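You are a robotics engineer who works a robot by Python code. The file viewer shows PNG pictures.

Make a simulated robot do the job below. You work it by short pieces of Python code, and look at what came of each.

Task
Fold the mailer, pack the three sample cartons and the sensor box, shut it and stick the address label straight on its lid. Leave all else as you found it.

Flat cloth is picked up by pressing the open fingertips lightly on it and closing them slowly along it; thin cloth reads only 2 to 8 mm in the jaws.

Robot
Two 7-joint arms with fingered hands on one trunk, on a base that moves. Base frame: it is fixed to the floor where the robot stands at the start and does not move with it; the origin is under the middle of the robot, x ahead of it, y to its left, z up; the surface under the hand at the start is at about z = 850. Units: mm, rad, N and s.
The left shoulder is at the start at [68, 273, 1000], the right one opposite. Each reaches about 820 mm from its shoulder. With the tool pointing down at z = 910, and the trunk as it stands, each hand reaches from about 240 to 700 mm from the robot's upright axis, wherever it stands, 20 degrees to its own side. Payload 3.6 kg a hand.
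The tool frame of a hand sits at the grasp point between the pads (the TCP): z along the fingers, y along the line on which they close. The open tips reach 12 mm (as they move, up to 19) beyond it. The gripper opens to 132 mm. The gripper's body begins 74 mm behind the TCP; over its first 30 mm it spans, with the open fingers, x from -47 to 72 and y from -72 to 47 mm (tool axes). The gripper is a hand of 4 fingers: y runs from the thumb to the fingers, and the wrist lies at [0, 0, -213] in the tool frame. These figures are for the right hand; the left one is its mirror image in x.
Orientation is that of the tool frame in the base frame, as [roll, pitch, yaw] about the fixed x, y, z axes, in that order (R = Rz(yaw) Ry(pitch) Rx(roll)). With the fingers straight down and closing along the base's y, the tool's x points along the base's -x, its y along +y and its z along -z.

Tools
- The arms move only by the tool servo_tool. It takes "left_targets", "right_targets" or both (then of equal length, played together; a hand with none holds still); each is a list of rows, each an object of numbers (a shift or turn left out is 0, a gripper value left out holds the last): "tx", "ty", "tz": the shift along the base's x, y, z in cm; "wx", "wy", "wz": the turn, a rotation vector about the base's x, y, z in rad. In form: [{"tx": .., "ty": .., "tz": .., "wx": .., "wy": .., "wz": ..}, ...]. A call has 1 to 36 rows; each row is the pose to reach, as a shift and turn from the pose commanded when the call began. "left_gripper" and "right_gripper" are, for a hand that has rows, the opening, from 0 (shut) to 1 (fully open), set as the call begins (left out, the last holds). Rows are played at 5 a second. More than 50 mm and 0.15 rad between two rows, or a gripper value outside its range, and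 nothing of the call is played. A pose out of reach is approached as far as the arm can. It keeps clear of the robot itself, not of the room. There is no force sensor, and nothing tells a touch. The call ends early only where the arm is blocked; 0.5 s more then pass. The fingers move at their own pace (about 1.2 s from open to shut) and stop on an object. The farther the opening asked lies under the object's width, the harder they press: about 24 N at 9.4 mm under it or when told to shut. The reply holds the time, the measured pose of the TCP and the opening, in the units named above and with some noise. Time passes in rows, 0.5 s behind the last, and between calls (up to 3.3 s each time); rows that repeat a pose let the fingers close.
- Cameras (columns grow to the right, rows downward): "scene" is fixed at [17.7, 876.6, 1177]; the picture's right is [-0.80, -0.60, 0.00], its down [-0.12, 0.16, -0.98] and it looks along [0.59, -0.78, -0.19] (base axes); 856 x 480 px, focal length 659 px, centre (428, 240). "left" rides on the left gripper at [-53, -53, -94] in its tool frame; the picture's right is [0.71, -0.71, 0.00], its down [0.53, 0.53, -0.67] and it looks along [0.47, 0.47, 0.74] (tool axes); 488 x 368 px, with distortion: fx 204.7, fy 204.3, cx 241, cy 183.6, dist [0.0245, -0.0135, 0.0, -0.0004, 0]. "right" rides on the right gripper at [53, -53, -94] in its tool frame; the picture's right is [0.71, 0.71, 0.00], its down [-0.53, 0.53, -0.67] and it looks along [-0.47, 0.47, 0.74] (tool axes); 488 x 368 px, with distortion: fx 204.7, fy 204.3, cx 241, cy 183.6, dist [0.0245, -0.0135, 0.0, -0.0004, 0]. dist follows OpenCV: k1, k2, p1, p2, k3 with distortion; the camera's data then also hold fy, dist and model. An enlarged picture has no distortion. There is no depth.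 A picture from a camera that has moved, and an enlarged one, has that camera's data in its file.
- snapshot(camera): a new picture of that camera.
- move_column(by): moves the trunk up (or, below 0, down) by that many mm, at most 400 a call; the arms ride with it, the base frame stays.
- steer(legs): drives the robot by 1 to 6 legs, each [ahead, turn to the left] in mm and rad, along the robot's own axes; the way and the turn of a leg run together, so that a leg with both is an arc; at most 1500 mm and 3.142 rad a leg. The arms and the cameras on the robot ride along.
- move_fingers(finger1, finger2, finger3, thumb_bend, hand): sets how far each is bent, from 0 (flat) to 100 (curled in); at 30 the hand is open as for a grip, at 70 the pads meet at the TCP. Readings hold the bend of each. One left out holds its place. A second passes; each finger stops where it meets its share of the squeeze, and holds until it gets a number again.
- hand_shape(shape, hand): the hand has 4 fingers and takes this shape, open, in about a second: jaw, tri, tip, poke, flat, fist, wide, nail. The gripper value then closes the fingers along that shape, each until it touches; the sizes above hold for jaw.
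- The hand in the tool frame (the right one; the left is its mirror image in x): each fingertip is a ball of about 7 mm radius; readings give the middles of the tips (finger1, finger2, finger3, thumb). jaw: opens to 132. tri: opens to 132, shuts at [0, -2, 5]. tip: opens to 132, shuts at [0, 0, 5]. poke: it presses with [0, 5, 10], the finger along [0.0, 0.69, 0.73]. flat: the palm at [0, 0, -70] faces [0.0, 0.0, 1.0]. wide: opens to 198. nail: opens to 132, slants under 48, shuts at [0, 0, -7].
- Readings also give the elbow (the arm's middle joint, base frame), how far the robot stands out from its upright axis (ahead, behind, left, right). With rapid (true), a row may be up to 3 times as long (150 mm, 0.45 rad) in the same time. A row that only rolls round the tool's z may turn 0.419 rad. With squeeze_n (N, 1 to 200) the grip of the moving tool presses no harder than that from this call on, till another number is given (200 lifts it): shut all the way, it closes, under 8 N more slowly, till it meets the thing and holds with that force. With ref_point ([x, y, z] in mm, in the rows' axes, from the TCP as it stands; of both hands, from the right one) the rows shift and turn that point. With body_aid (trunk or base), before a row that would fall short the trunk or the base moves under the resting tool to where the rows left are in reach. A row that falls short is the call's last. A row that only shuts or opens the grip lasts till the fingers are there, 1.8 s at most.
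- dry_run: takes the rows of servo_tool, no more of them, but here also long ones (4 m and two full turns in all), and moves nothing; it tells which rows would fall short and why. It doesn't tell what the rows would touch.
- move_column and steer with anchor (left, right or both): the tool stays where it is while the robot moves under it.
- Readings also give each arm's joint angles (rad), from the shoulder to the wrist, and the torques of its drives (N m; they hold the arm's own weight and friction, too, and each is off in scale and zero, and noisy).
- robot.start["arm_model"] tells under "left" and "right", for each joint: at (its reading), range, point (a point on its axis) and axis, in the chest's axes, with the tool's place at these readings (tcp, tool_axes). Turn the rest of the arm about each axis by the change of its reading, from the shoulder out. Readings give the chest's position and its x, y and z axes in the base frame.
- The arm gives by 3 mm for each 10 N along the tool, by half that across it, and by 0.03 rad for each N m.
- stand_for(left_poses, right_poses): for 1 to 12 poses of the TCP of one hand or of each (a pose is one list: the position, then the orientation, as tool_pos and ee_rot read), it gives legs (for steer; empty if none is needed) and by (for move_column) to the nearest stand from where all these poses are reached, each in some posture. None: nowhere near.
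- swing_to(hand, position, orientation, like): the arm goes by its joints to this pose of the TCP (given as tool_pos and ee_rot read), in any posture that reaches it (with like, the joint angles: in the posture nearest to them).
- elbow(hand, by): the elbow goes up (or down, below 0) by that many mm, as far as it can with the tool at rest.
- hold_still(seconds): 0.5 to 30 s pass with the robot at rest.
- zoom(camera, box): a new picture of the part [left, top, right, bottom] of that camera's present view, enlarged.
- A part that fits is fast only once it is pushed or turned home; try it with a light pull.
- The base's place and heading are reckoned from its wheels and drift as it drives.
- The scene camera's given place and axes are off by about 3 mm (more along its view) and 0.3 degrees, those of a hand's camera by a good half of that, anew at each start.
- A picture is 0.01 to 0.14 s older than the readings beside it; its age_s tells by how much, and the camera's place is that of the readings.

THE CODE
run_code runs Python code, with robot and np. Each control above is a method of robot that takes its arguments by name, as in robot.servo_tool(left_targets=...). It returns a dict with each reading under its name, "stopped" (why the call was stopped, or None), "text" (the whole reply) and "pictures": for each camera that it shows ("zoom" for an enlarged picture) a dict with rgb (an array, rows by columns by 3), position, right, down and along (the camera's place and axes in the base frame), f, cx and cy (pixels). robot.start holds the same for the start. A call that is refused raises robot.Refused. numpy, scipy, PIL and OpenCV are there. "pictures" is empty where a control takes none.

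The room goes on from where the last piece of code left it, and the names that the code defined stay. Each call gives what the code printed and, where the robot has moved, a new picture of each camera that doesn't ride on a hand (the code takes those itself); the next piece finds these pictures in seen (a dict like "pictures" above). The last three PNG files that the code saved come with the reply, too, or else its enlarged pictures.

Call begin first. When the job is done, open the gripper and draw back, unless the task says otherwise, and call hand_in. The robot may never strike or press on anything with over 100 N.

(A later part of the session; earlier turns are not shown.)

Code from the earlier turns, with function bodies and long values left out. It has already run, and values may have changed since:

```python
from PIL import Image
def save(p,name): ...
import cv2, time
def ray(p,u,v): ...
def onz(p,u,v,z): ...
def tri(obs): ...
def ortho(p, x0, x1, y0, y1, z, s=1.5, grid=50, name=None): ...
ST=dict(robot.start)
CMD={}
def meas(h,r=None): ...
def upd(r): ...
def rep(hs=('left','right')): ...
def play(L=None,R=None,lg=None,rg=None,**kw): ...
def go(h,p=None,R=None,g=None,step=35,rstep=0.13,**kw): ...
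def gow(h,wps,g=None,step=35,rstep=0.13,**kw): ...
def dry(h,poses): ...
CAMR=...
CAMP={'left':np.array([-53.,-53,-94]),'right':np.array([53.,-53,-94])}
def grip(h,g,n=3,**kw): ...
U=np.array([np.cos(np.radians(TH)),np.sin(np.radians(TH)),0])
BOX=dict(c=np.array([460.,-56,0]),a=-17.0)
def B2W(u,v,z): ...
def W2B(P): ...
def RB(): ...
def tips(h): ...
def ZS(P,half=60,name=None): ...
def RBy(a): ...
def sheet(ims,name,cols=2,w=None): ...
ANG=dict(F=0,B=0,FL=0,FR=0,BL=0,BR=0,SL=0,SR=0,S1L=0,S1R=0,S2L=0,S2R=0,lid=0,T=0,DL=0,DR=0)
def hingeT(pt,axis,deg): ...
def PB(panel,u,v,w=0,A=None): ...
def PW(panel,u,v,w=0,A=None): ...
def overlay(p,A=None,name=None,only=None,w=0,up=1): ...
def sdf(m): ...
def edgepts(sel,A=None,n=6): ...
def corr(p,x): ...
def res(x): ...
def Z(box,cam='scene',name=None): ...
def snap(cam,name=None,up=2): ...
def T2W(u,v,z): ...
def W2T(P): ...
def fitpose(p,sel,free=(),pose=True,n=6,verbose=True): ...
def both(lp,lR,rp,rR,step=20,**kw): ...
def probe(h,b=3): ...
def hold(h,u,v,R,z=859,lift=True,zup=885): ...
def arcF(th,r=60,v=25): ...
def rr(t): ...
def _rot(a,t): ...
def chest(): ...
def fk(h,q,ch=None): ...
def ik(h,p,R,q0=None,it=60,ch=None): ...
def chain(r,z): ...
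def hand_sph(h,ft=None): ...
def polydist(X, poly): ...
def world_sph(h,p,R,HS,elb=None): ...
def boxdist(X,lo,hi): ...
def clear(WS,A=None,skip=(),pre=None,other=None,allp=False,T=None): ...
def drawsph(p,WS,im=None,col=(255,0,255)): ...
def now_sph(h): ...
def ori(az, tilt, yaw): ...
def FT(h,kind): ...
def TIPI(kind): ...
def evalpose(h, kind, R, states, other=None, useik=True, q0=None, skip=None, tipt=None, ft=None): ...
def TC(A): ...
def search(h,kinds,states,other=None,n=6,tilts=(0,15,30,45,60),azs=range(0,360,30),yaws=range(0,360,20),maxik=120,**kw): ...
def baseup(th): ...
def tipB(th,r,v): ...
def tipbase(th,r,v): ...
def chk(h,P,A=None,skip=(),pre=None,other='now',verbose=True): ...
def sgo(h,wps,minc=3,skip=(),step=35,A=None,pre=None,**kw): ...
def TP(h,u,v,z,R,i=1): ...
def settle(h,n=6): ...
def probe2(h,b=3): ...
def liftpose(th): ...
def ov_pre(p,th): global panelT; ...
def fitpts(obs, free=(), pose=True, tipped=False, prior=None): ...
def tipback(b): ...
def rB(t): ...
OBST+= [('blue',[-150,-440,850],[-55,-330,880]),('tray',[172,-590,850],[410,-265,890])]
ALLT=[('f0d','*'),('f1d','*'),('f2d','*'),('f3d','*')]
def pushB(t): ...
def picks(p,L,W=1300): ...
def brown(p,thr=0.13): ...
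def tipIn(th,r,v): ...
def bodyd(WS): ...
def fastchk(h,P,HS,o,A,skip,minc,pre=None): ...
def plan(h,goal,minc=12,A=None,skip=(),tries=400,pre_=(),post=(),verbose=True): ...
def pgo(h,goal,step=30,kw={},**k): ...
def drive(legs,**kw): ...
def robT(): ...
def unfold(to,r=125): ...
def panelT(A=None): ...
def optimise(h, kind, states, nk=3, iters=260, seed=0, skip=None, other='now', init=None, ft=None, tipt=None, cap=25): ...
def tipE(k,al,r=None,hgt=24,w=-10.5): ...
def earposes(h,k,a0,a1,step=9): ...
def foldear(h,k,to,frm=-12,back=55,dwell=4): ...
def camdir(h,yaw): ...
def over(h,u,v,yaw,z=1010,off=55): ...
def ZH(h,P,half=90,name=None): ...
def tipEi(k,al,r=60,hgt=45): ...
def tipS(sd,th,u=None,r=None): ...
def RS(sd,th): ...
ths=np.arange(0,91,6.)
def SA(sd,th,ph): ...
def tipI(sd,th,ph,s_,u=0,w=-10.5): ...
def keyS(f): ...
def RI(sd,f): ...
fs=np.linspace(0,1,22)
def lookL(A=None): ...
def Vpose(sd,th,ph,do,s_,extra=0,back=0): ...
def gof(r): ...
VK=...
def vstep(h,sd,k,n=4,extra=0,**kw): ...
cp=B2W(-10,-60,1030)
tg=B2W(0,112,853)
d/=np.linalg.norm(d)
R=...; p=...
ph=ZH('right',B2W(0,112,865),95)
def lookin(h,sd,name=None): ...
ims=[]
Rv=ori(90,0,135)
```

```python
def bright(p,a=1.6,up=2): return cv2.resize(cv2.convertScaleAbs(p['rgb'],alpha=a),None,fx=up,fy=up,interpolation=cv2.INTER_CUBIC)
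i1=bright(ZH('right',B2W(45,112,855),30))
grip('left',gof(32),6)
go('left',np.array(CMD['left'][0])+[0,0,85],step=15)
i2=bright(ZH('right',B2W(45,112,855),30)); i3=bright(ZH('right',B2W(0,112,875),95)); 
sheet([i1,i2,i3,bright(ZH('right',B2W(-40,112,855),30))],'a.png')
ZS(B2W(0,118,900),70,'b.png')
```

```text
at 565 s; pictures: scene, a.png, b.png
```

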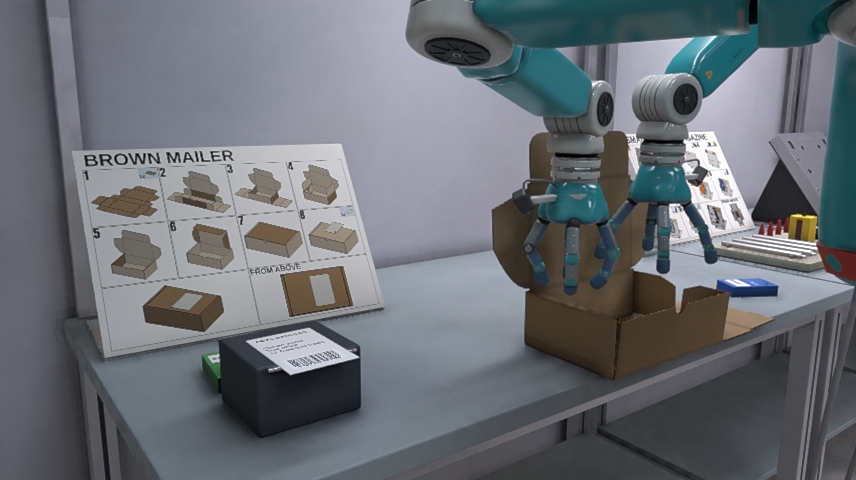

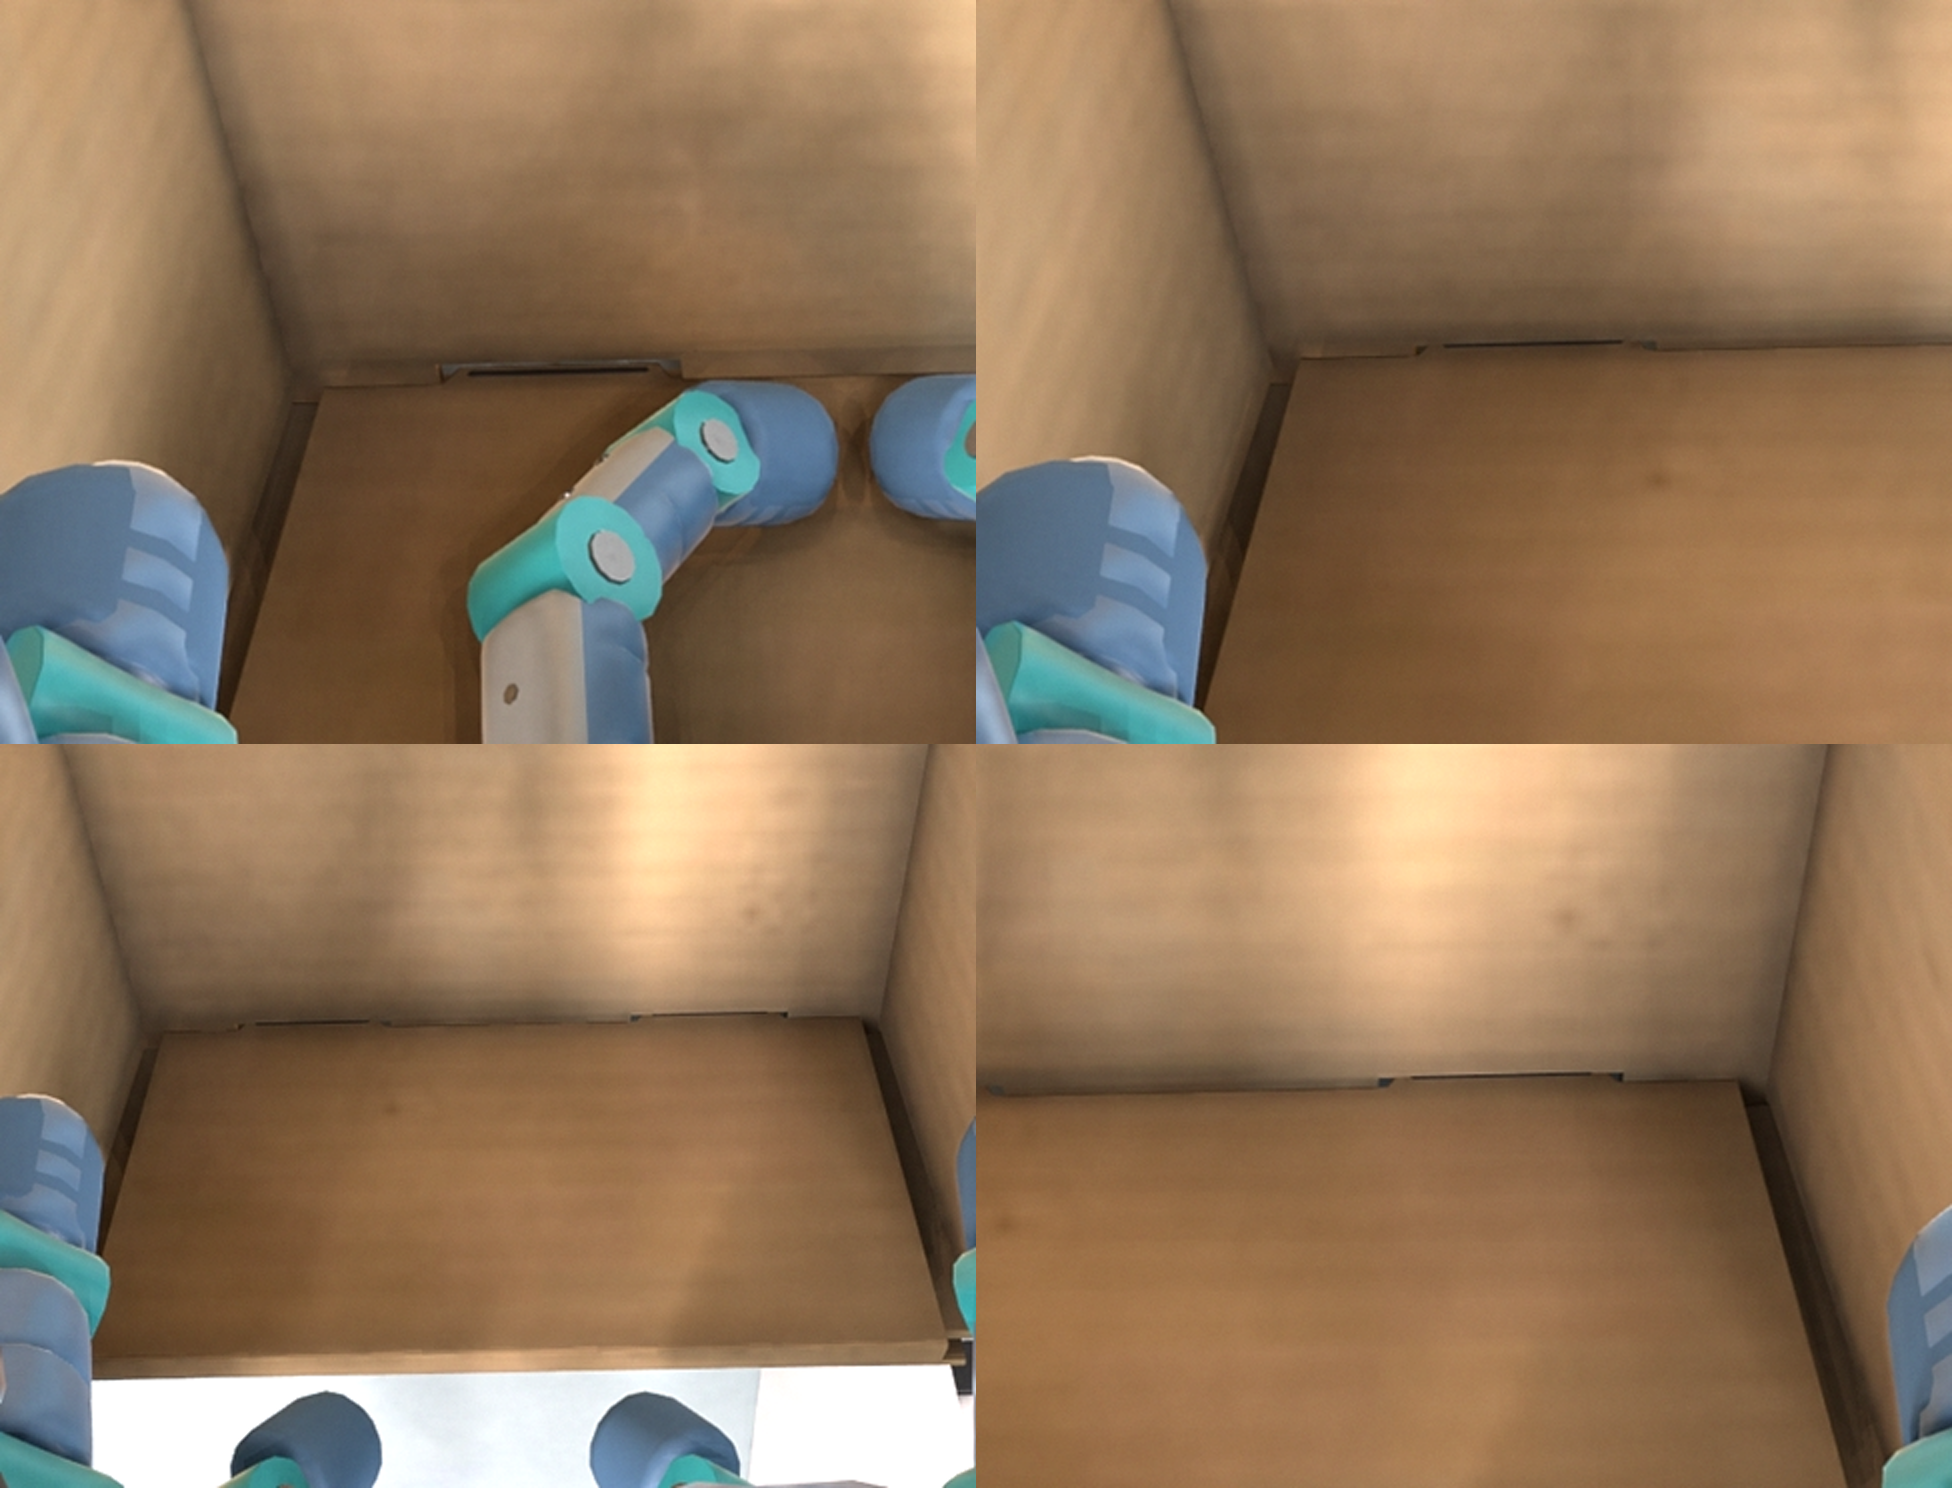

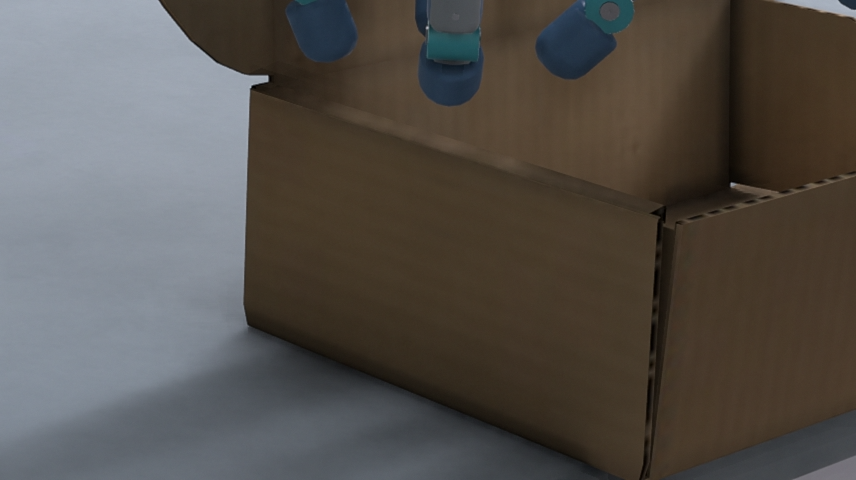

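```python
ANG.update(SA('L',90,180))
sgo('right',[(B2W(-20,-120,1010),None),(B2W(-10,-300,1030),ori(0,0,20))],minc=0)
sgo('left',[(B2W(10,330,1040),None)],minc=0)
pz=Z([470,120,830,400]); sheet([overlay(pz)],'a.png',1,1300); sheet([pz],'b.png',1,1300); print(pz['rgb'].shape)
```

```text
chk right (38.7, 'f2d', 'DR', 5) of 9 q [2.0, 1.13, -2.24, 2.01, -1.26, 0.89, 2.22]
  chk left (29.1, 'f2d', 'S1L', 0) of 7 q [1.45, 1.31, -1.51, 1.82, 1.7, -1.32, -1.61]
(480, 856, 3)
at 569 s; pictures: scene, a.png, b.png
```

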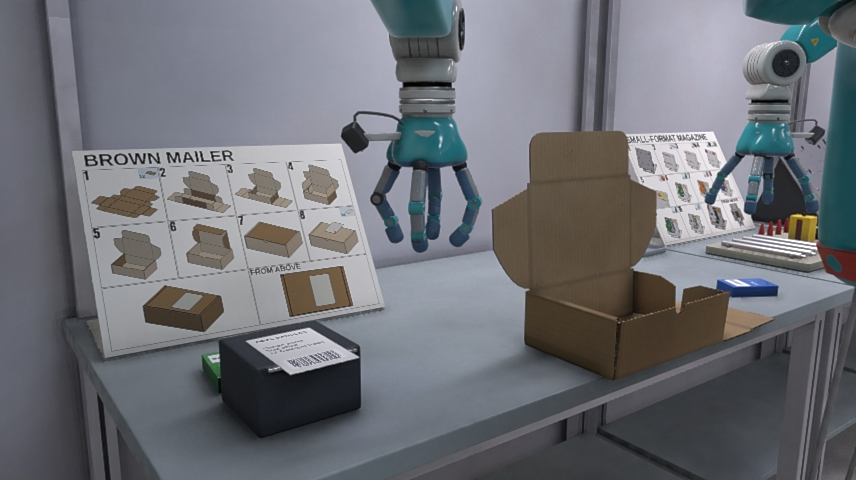

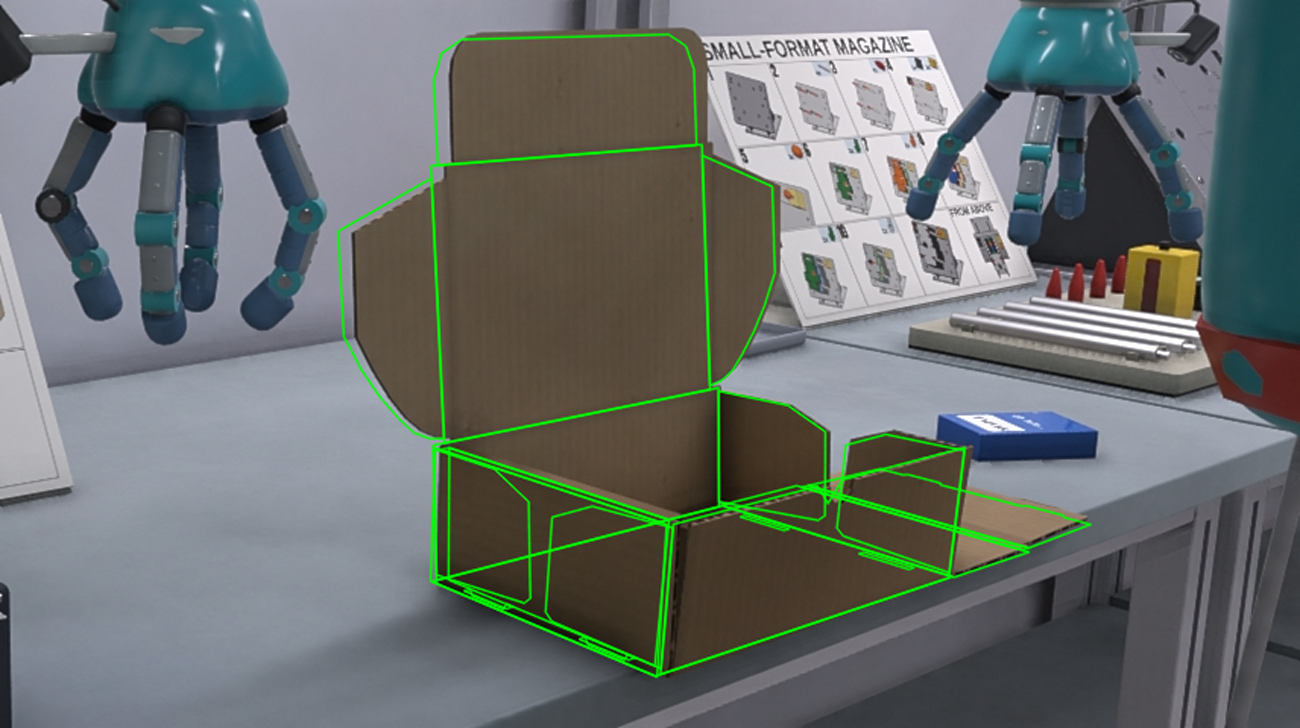

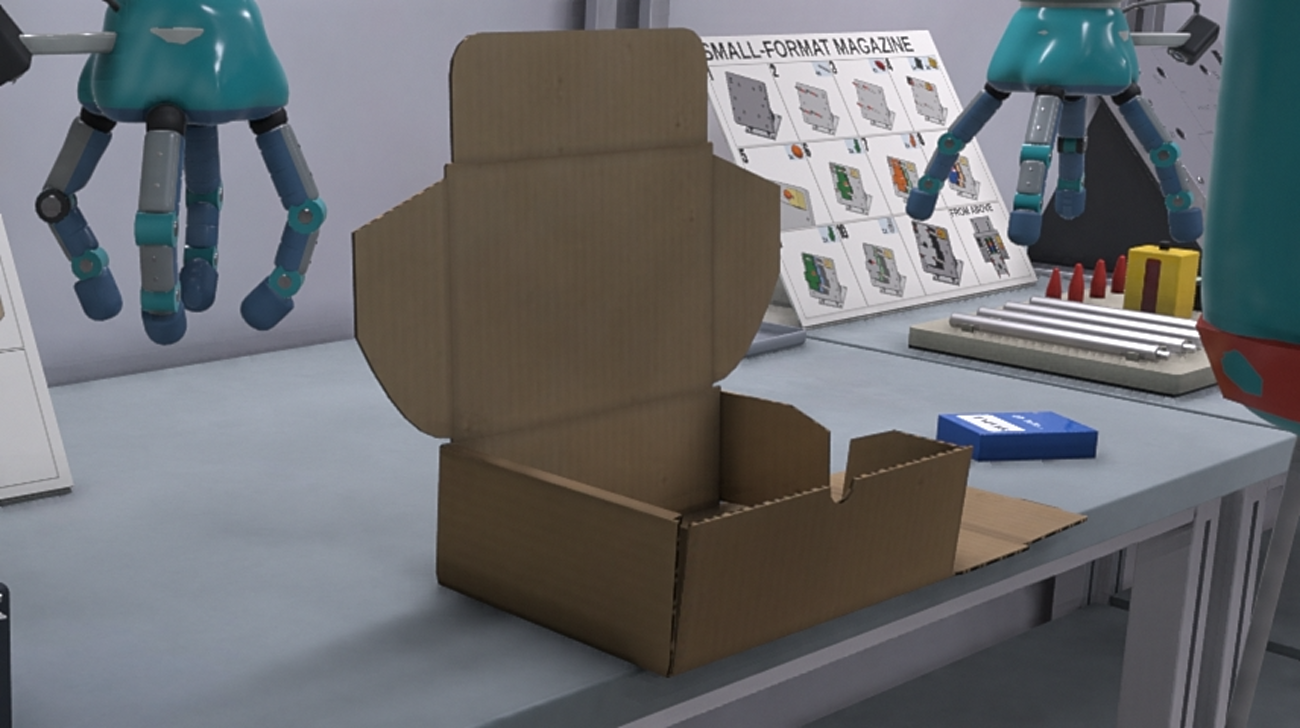

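```python
fitpts(picks(pz,[('SL',77.5,121,-3,439,581),('SL',-77.5,121,-3,666,673),('SL',77.5,195.5,-3,441,447),('SL',-77.5,195.5,-3,678,519),('F',-150.7,-117.5,-3,971,448),('F',-76.5,-117.5,-3,954,573),('S2R',-70.5,-275,0,1087,517),('SR',-77.5,-195.5,0,1028,547),('lid',300,109.5,0,446,167),('lid',300,-109.5,0,713,143),('DL',270.5,175,0,355,232),('DR',270.5,-175,0,780,184),('B',151,-117.5,0,720,386),('F',-150.7,117.5,-3,690,526)]),free=('B','lid','F'))
print(W2T(B2W(-77.5,-180,0)),W2T(B2W(-69,-180,0)))
overlay(snap('right'),name='a.png',up=2)
upd(robot.hand_shape(shape='jaw',hand='left')); grip('left',0.62,5); settle('left')
Rh=ori(0,0,135)
pgo('left',(B2W(-3,45,965),Rh),minc=8)
sgo('left',[(B2W(-3,45,872),Rh)],minc=0,step=25); go('left',B2W(-3,45,857),step=6); rep(['left'])
probe2('right',3); overlay(snap('left'),name='b.png',up=2)
```

```text
box [-138.6    4.3] a -17.58 {'B': 85.5, 'lid': 0.0, 'F': 88.7} res mm [-1.8, -0.5, 0.2, 0.5, -0.4, 0.1, -0.9, 1.5, 0.5, -1.9, 1.3, 0.7, -0.1, 1.1, 0.2, -0.3, 1.1, -1.1, -0.5, 0.0, 0.5, -0.7, -0.8, 0.5, 0.2, -0.5, 0.7, -1.6]
[-218.4 -174.7    0. ] [-209.9 -174.8    0. ]
  plan left try 0 spare 27.1 n 15
  chk left (5.8, 'f3d', 'base', 3) of 4 q [1.35, 0.41, -1.64, 1.46, 1.41, -1.16, -1.01]
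left pos [336.7  33.6 865.2] err [-1.9  2.   8.2] roterr 0.003 w 81.8 q [1.35, 0.41, -1.65, 1.48, 1.41, -1.16, -1.0]
right [[18.9, 0.1, -26.1], [-0.9, 97.8, -11.6], [-19.6, 0.2, -26.9], [-0.3, 22.8, -33.3]]
at 591 s; pictures: scene, a.png, b.png
```

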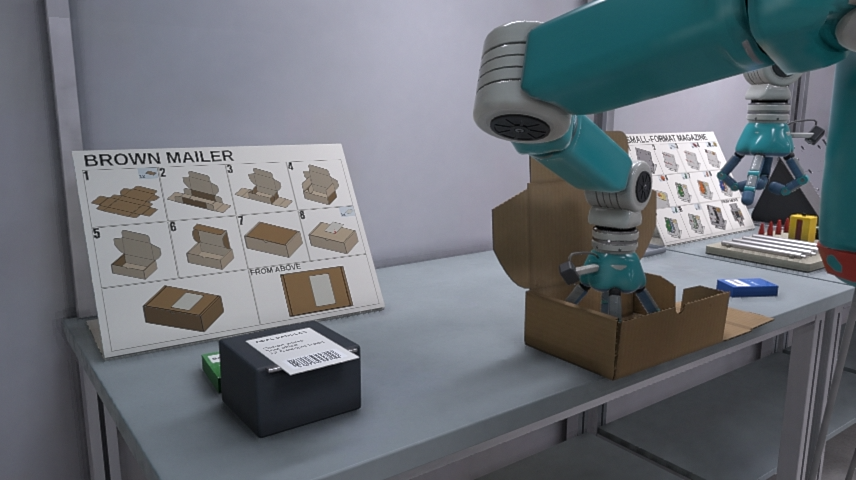

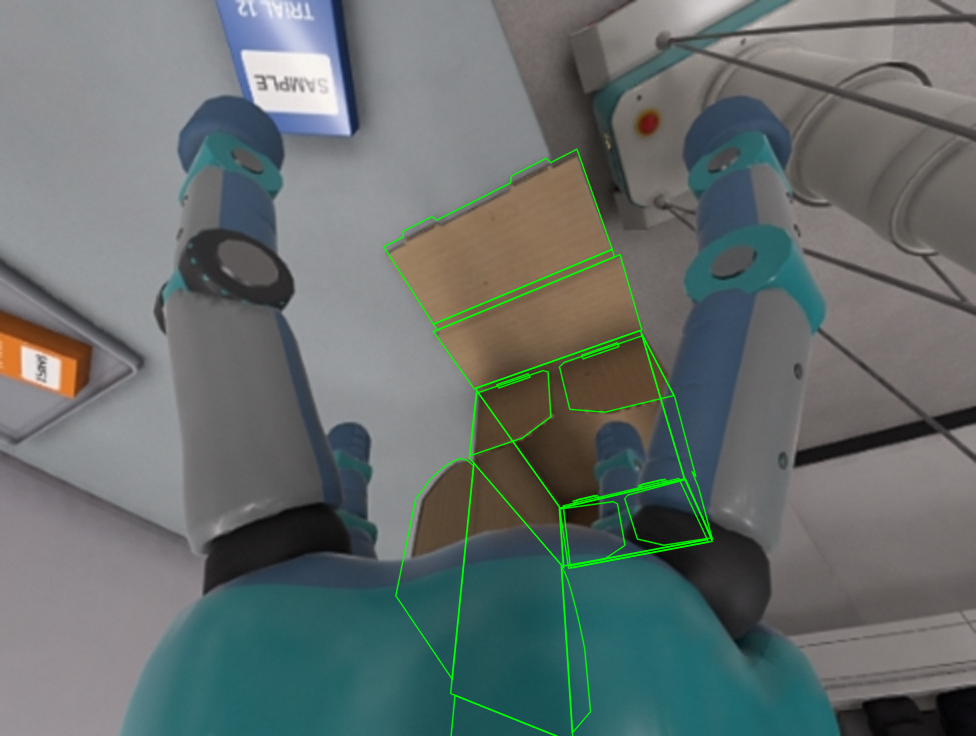

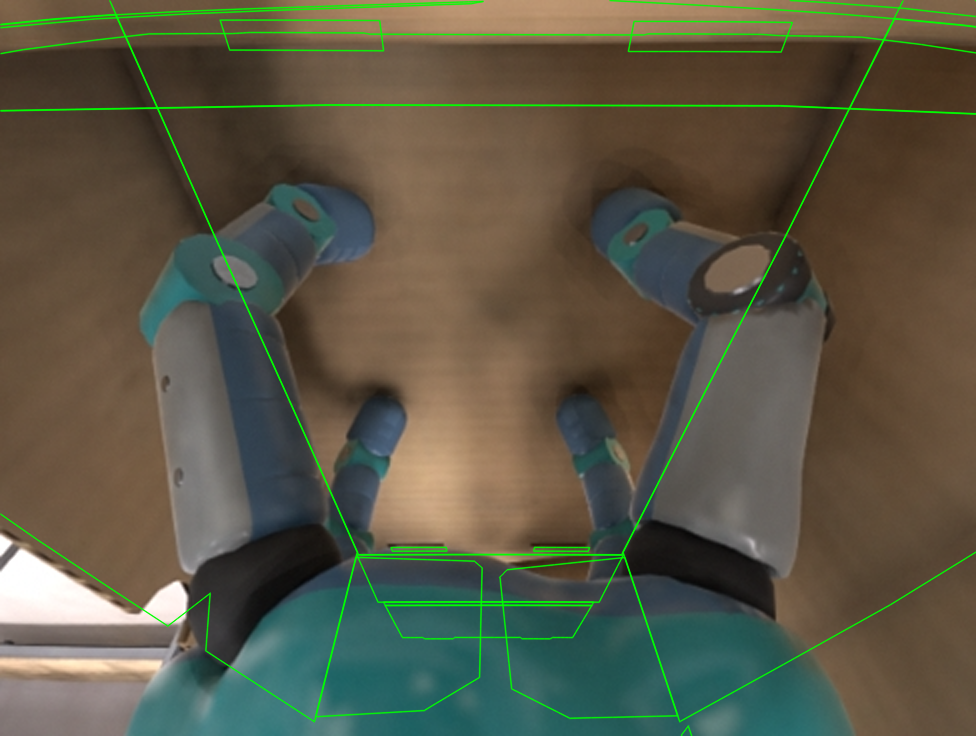

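```python
BOX['c']=B2W(0,2.5,0); ub=RB().apply([1,0,0]); vb=RB().apply([0,1,0])
def tipS(sd,th,u=None,r=None):
    s=1 if sd=='L' else -1
    u=np.interp(th,[0,15,90],[-70,-67,-62]) if u is None else u; r=61-5*np.radians(th) if r is None else r
    return tuple(PB('S'+sd,u,s*(121+r),-10.5,{'S'+sd:th}))
W=[TP('right',-91,-184,880,RS('R',0)),TP('right',-91,-184,821,RS('R',0)),TP('right',-70,-180,821,RS('R',0))]
PS=[TP('right',*tipS('R',t),RS('R',t)) for t in ths]
pgo('right',W[0],minc=8); rep(['right'])
t=dry('right',W+PS); print(t[:60]); assert t.startswith('every')
gow('right',W[1:],step=12); print(W2B(tips('right'))[1])
go('right',*PS[0],step=6)
play(R=PS[1:6]); i1=overlay(ZS(B2W(0,-160,900),110),{'SR':30},only=('base','SR','S1R','S2R'))
sheet([i1],'a.png',1,1000)
```

```text
plan right try 50 spare 10.1 n 20
right pos [  92.8 -175.1  865.8] err [ 1.7 -1.3  5.4] roterr 0.002 w 16.0 q [1.71, 0.78, -2.56, 2.31, 0.36, -0.37, 1.99]
every row is in reach
right fingertips at the last pose, as 
[ -69.9 -181.2  824.1]
at 600 s; pictures: scene, a.png
```

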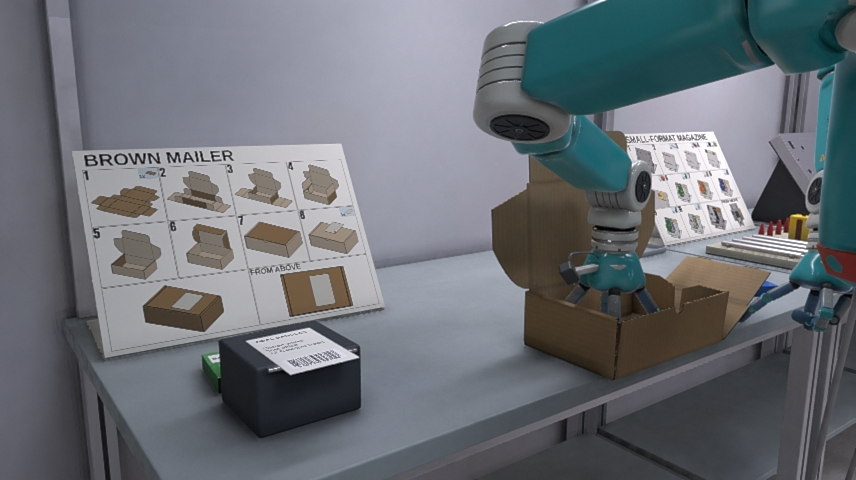

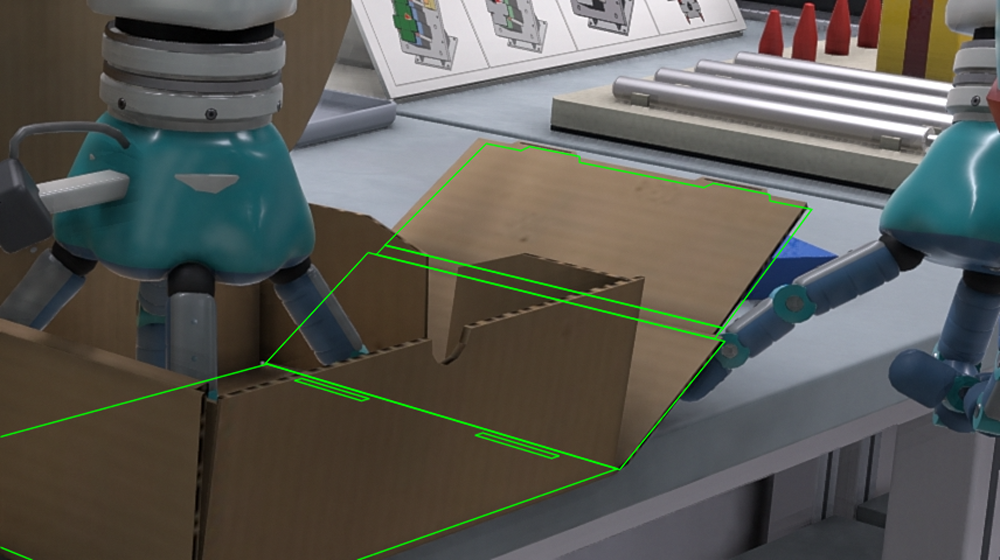

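```python
def lookR(A=None): return overlay(ZS(B2W(0,-120,930),100),A,only=('base','SR','S1R','S2R','F'))
play(R=PS[6:]+[TP('right',*tipS('R',91),RS('R',90))]*6); print(W2B(tips('right'))[1],tipS('R',91))
i1=lookR({'SR':90})
play(R=[TP('right',*tipS('R',t),RS('R',t)) for t in (85,77,69,61,53,45,40)])
p,R=CMD['right']; go('right',p-ub*35-vb*10,step=15)
ANG['SR']=60
PI=[TP('right',*tipI('R',*keyS(f)),RI('R',f)) for f in fs]
AI=[SA('R',max(keyS(f)[0],60),keyS(f)[1]) for f in fs]
pgo('right',PI[0],minc=6); rep(['right'])
i2=lookR(); sheet([i1,i2],'a.png'); overlay(snap('right'),name='b.png',up=2)
print(dry('right',PI)[:80]); chk('right',PI,AI,[('f1d','S2R')])
```

```text
[ -61.2 -131.1  906.7] (np.float64(-62.0), np.float64(-130.57239789586853), np.float64(906.2339210661065))
  plan right try 4 spare 1.8 n 10
right pos [ 242.2 -284.3  880.7] err [ 0.5 -3.1  1.9] roterr 0.003 w 16.0 q [0.68, 1.12, -1.02, 1.66, 1.76, -0.96, -1.14]
every row is in reach
right fingertips at the last pose, as now bent (base frame
  chk right (5.5, 'f2p', 'DR', 21) of 22 q [1.27, 0.56, -1.4, 1.6, 1.29, -1.61, -0.4]
at 611 s; pictures: scene, a.png, b.png
```

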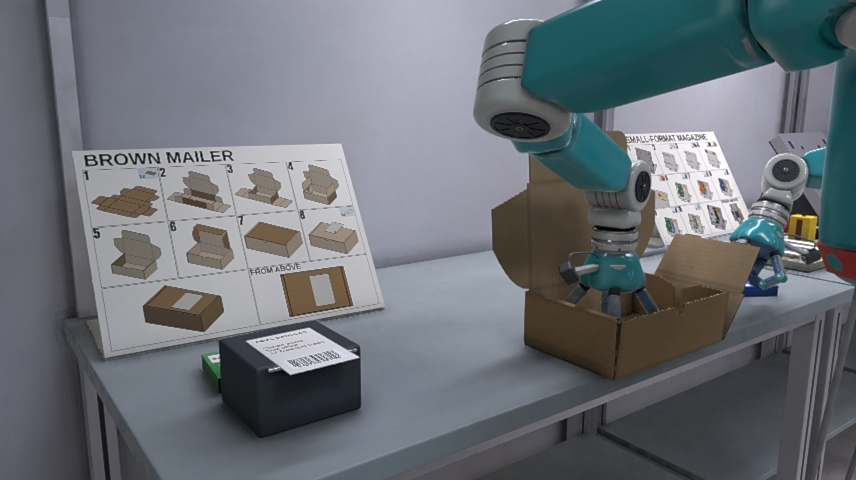

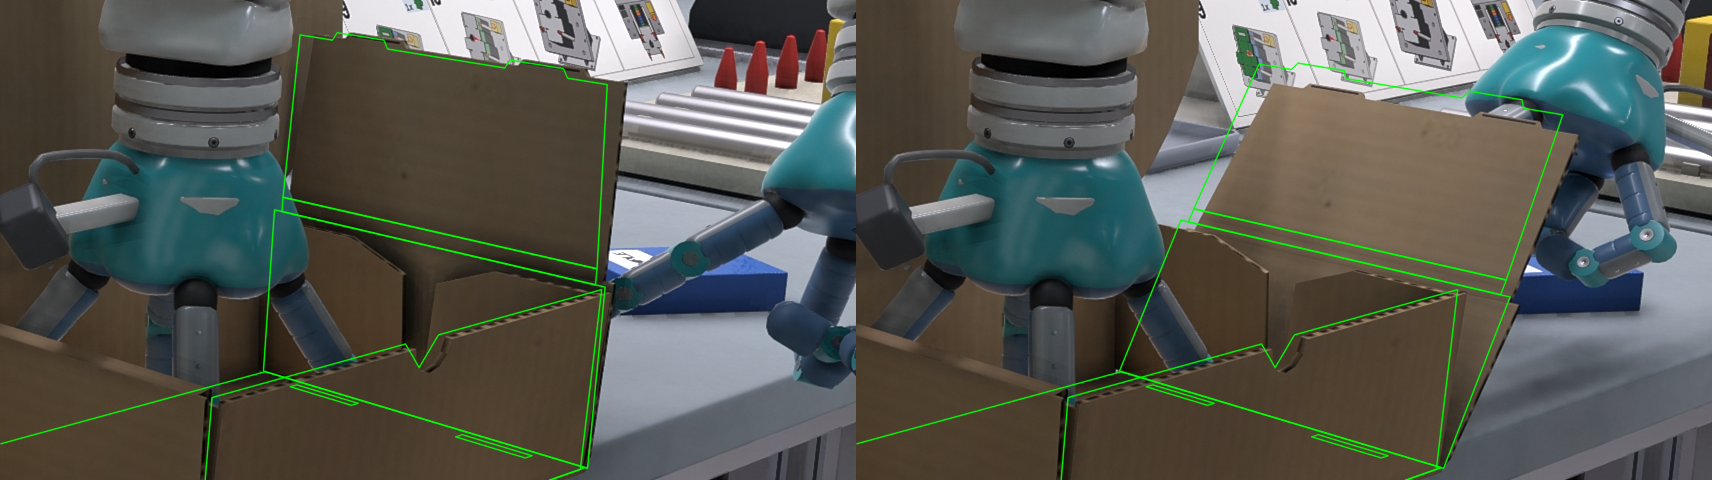

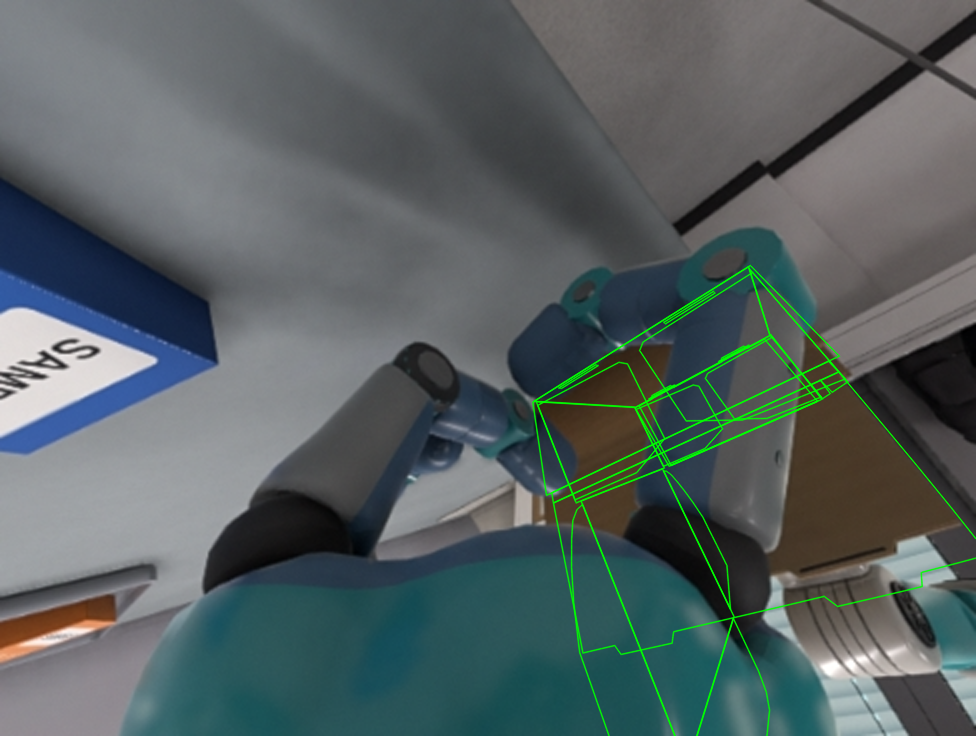

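```python
import inspect
print(ANG)
print(BOX)
print(VK)
p=snap('scene')
overlay(p,ANG,'ov.png')
```

```text
{'F': np.float64(88.71650970332571), 'B': np.float64(85.51635151100616), 'FL': 88.5, 'FR': 88.5, 'BL': 88, 'BR': 86.5, 'SL': 90, 'SR': 60, 'S1L': 90.0, 'S1R': 0, 'S2L': 90.0, 'S2R': 0, 'lid': np.float64(0.04067437996545209), 'T': 0, 'DL': 0, 'DR': 0}
{'c': array([328.6,  -9.8,   0. ]), 'a': np.float64(-17.581418726998336)}
[(68, 66, 27, 45), (80, 72, 29, 45), (90, 82, 30, 45), (90, 97, 31, 45), (90, 112, 33, 45), (90, 127, 35, 45), (90, 141, 37, 45), (90, 153, 39, 45), (90, 164, 41, 45), (90, 174, 43, 45), (90, 184, 44, 45)]
at 611 s; pictures: ov.png
```

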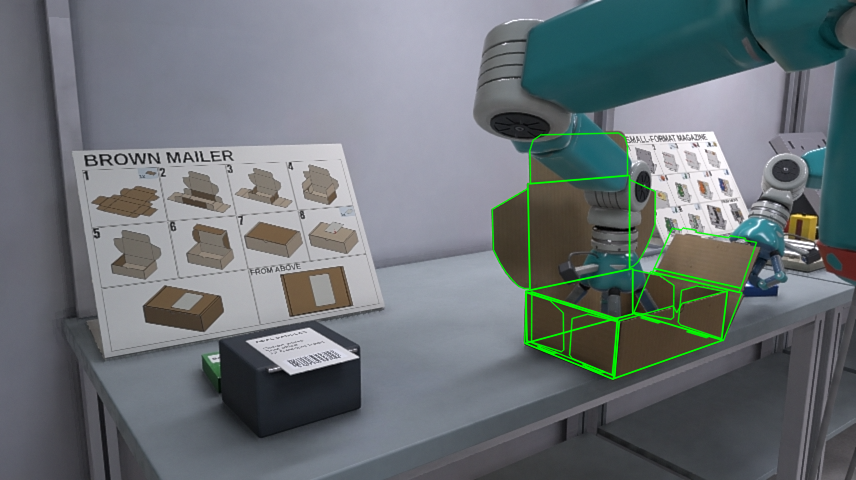

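```python
print(W2B(tips('right')), W2B(ST['right_tool_pos']), W2B(PI[0][0]))
ok=play(R=PI[1:]); print(ok)
play(R=[TP('right',*tipI('R',90,122,58),RI('R',1))]*4)
print(W2B(tips('right')))
A=dict(ANG); A.update(SA('R',90,122))
p=snap('scene'); overlay(p,A,'ov.png')
overlay(ZS(B2W(0,-110,900),130),A,'ov2.png')
```

```text
[[ -18.4 -301.5  902.8]
 [   0.1 -210.   944.3]
 [  20.1 -301.8  903.7]
 [   0.7 -284.5  921.3]] [   0.6 -287.7  880.7] [  -0.9 -284.9  878.8]
True
[[  -5.4 -155.1  949.7]
 [  -0.   -57.9  913.5]
 [  32.7 -149.8  949.1]
 [  10.5 -128.7  950.5]]
at 617 s; pictures: scene, ov.png, ov2.png
```

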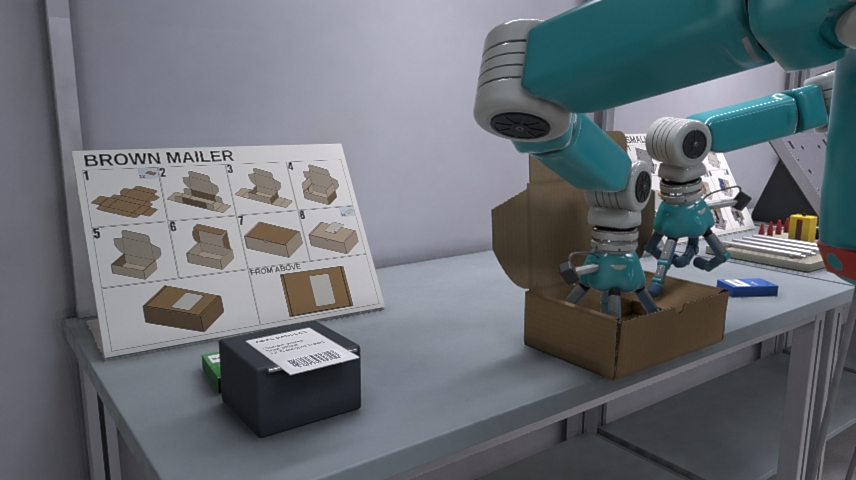

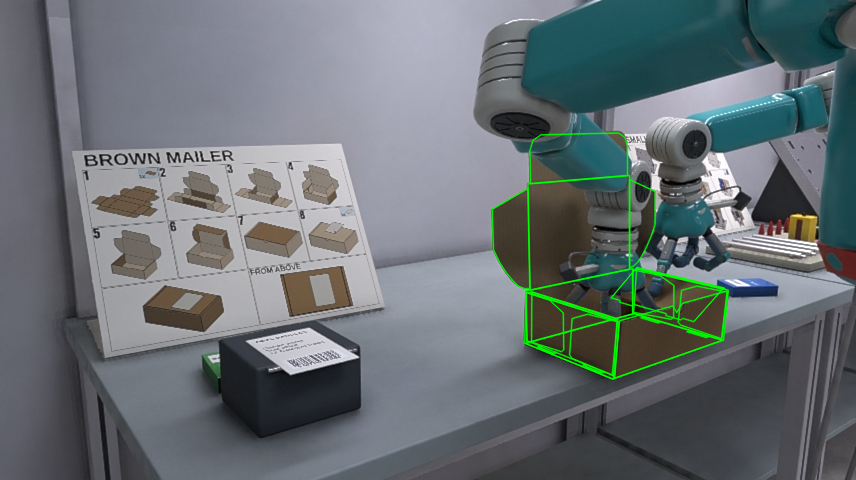

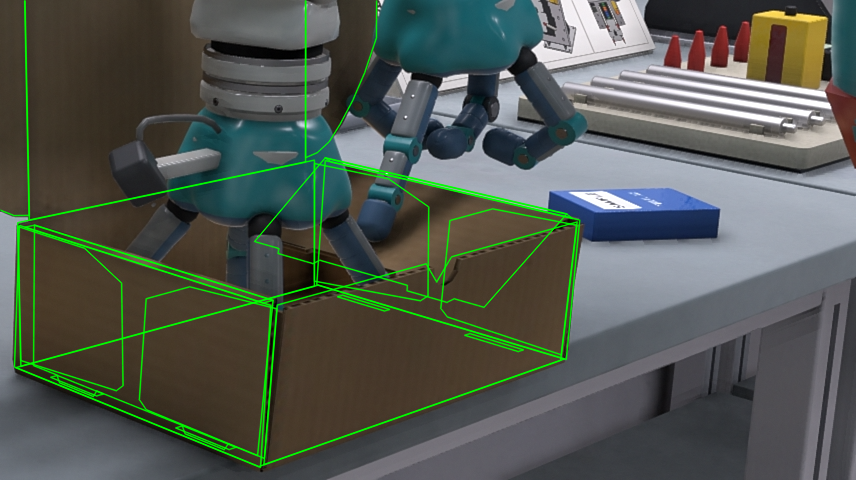

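```python
rel=[(90,110,55,1),(88,100,52,.95),(82,90,52,.85),(74,82,52,.8),(66,76,52,.7),(58,70,52,.6),(52,62,52,.5),(48,55,52,.45)]
P=[TP('right',*tipI('R',th,ph,s),RI('R',f)) for th,ph,s,f in rel]
play(R=P)
ANG.update(SA('R',68,66))
print(W2B(tips('right')),W2B(ST['right_tool_pos']))
p=snap('scene')
overlay(ZS(B2W(0,-130,910),130),ANG,'ov2.png')
```

```text
[[ -12.9 -273.5  965.3]
 [  -0.1 -171.9  973.5]
 [  25.6 -271.3  966.7]
 [   4.8 -251.3  977.2]] [   6.1 -267.2  940. ]
at 619 s; pictures: scene, ov2.png
```

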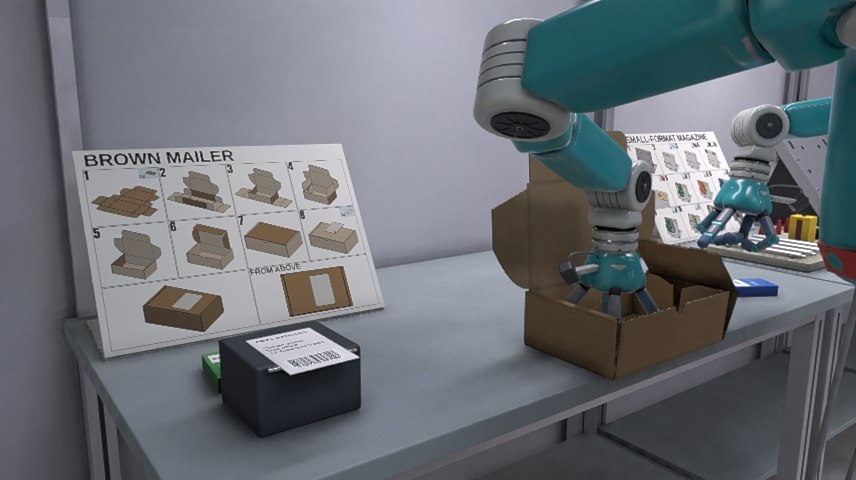

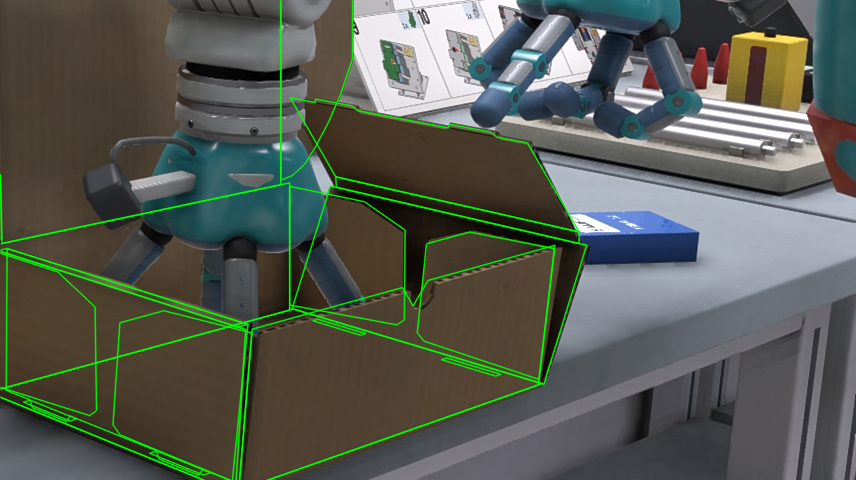

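```python
print(OBST)
for b in (45,6,0):
    g,r,A,t=Vpose('R',*VK[0],back=b)
    print(b,W2B(g[0]),r,t)
```

```text
[('sign', [190, 195, 850], [420, 620, 1000]), ('sign2', [240, 195, 1000], [420, 620, 1130]), ('printer', [-130, 405, 850], [10, 545, 950]), ('wall', [415, -900, 850], [600, 900, 2000]), ('blue', [-150, -440, 850], [-55, -330, 880]), ('tray', [172, -590, 850], [410, -265, 890])]
45 [  -0.  -183.3  946.1] 55.431849931989454 71.81597093600712
6 [   0.  -146.3  934. ] 55.431849931989454 71.81597093600712
0 [  -0.  -140.6  932.1] 55.431849931989454 71.81597093600712
at 619 s; pictures: none, as the robot has not moved
```

```python
h='right'
sgo(h,[(CMD[h][0]+0*U+RB().apply([0,-20,45]),CMD[h][1])],minc=0)
upd(robot.hand_shape(shape='jaw',hand='right'))
grip(h,gof(60))
print(tips(h)-ST['right_tool_pos'],ST['right_grip_width'])
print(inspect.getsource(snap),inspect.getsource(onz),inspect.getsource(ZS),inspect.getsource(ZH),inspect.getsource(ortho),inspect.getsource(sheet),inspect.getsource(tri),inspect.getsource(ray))
pr=snap('right'); pz=ZS(np.array([245,-395,865]),70)
from PIL import Image
Image.fromarray(pr['rgb']).resize((976,736)).save('a.png'); Image.fromarray(pz['rgb']).save('b.png')
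```

```text
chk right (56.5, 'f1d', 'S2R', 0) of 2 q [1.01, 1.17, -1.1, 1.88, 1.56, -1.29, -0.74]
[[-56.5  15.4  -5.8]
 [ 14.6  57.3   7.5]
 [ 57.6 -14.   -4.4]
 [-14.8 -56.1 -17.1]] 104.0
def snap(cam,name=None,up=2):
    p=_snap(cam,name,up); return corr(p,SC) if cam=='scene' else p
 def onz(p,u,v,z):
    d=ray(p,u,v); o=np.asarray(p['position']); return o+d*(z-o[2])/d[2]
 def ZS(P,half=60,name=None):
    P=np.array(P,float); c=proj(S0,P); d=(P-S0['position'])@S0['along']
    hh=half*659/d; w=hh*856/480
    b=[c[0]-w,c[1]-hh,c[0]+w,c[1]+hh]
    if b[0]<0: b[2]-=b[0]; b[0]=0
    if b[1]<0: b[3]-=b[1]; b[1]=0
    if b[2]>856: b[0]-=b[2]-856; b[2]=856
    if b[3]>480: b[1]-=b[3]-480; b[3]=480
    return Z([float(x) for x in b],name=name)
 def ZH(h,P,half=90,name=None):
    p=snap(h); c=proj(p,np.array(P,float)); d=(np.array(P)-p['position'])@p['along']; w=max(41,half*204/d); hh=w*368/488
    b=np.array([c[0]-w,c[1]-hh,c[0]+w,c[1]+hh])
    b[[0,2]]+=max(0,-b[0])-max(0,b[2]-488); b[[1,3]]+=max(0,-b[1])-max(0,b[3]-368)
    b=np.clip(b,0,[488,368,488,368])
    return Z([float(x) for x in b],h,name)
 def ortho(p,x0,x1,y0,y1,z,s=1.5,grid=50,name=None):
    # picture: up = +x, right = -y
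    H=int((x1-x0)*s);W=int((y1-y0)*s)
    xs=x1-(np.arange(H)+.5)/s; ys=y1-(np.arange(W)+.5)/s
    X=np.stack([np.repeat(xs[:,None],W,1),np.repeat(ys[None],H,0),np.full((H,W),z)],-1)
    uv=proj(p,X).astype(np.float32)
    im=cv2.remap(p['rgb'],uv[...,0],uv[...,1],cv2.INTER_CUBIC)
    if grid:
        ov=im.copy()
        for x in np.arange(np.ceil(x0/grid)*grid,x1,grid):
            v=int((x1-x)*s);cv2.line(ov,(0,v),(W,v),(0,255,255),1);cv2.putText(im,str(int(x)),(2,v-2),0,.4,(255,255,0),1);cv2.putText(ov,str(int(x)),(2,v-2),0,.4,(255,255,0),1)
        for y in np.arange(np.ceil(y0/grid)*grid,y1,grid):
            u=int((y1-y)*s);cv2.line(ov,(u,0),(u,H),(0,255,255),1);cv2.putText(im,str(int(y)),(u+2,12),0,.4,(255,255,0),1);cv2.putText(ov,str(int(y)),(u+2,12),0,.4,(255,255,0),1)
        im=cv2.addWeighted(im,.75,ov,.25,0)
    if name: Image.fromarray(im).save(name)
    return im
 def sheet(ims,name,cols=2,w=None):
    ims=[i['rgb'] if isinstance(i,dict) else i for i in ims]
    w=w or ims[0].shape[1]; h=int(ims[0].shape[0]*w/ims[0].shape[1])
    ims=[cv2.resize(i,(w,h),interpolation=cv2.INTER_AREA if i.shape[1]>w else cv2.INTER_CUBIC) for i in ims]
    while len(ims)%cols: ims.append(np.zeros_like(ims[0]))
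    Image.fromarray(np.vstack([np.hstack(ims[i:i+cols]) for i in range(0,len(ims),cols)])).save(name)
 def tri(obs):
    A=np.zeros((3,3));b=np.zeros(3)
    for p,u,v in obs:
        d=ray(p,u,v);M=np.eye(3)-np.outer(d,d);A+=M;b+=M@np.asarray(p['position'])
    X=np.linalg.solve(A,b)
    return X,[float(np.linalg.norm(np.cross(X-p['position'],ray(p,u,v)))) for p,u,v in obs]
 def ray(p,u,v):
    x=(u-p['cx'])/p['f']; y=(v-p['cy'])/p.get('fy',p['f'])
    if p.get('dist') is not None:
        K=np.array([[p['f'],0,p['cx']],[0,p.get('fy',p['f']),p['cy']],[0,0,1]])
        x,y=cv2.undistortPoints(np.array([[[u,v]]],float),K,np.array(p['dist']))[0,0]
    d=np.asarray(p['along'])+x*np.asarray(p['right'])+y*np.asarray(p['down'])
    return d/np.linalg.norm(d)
at 622 s; pictures: scene, a.png, b.png
```

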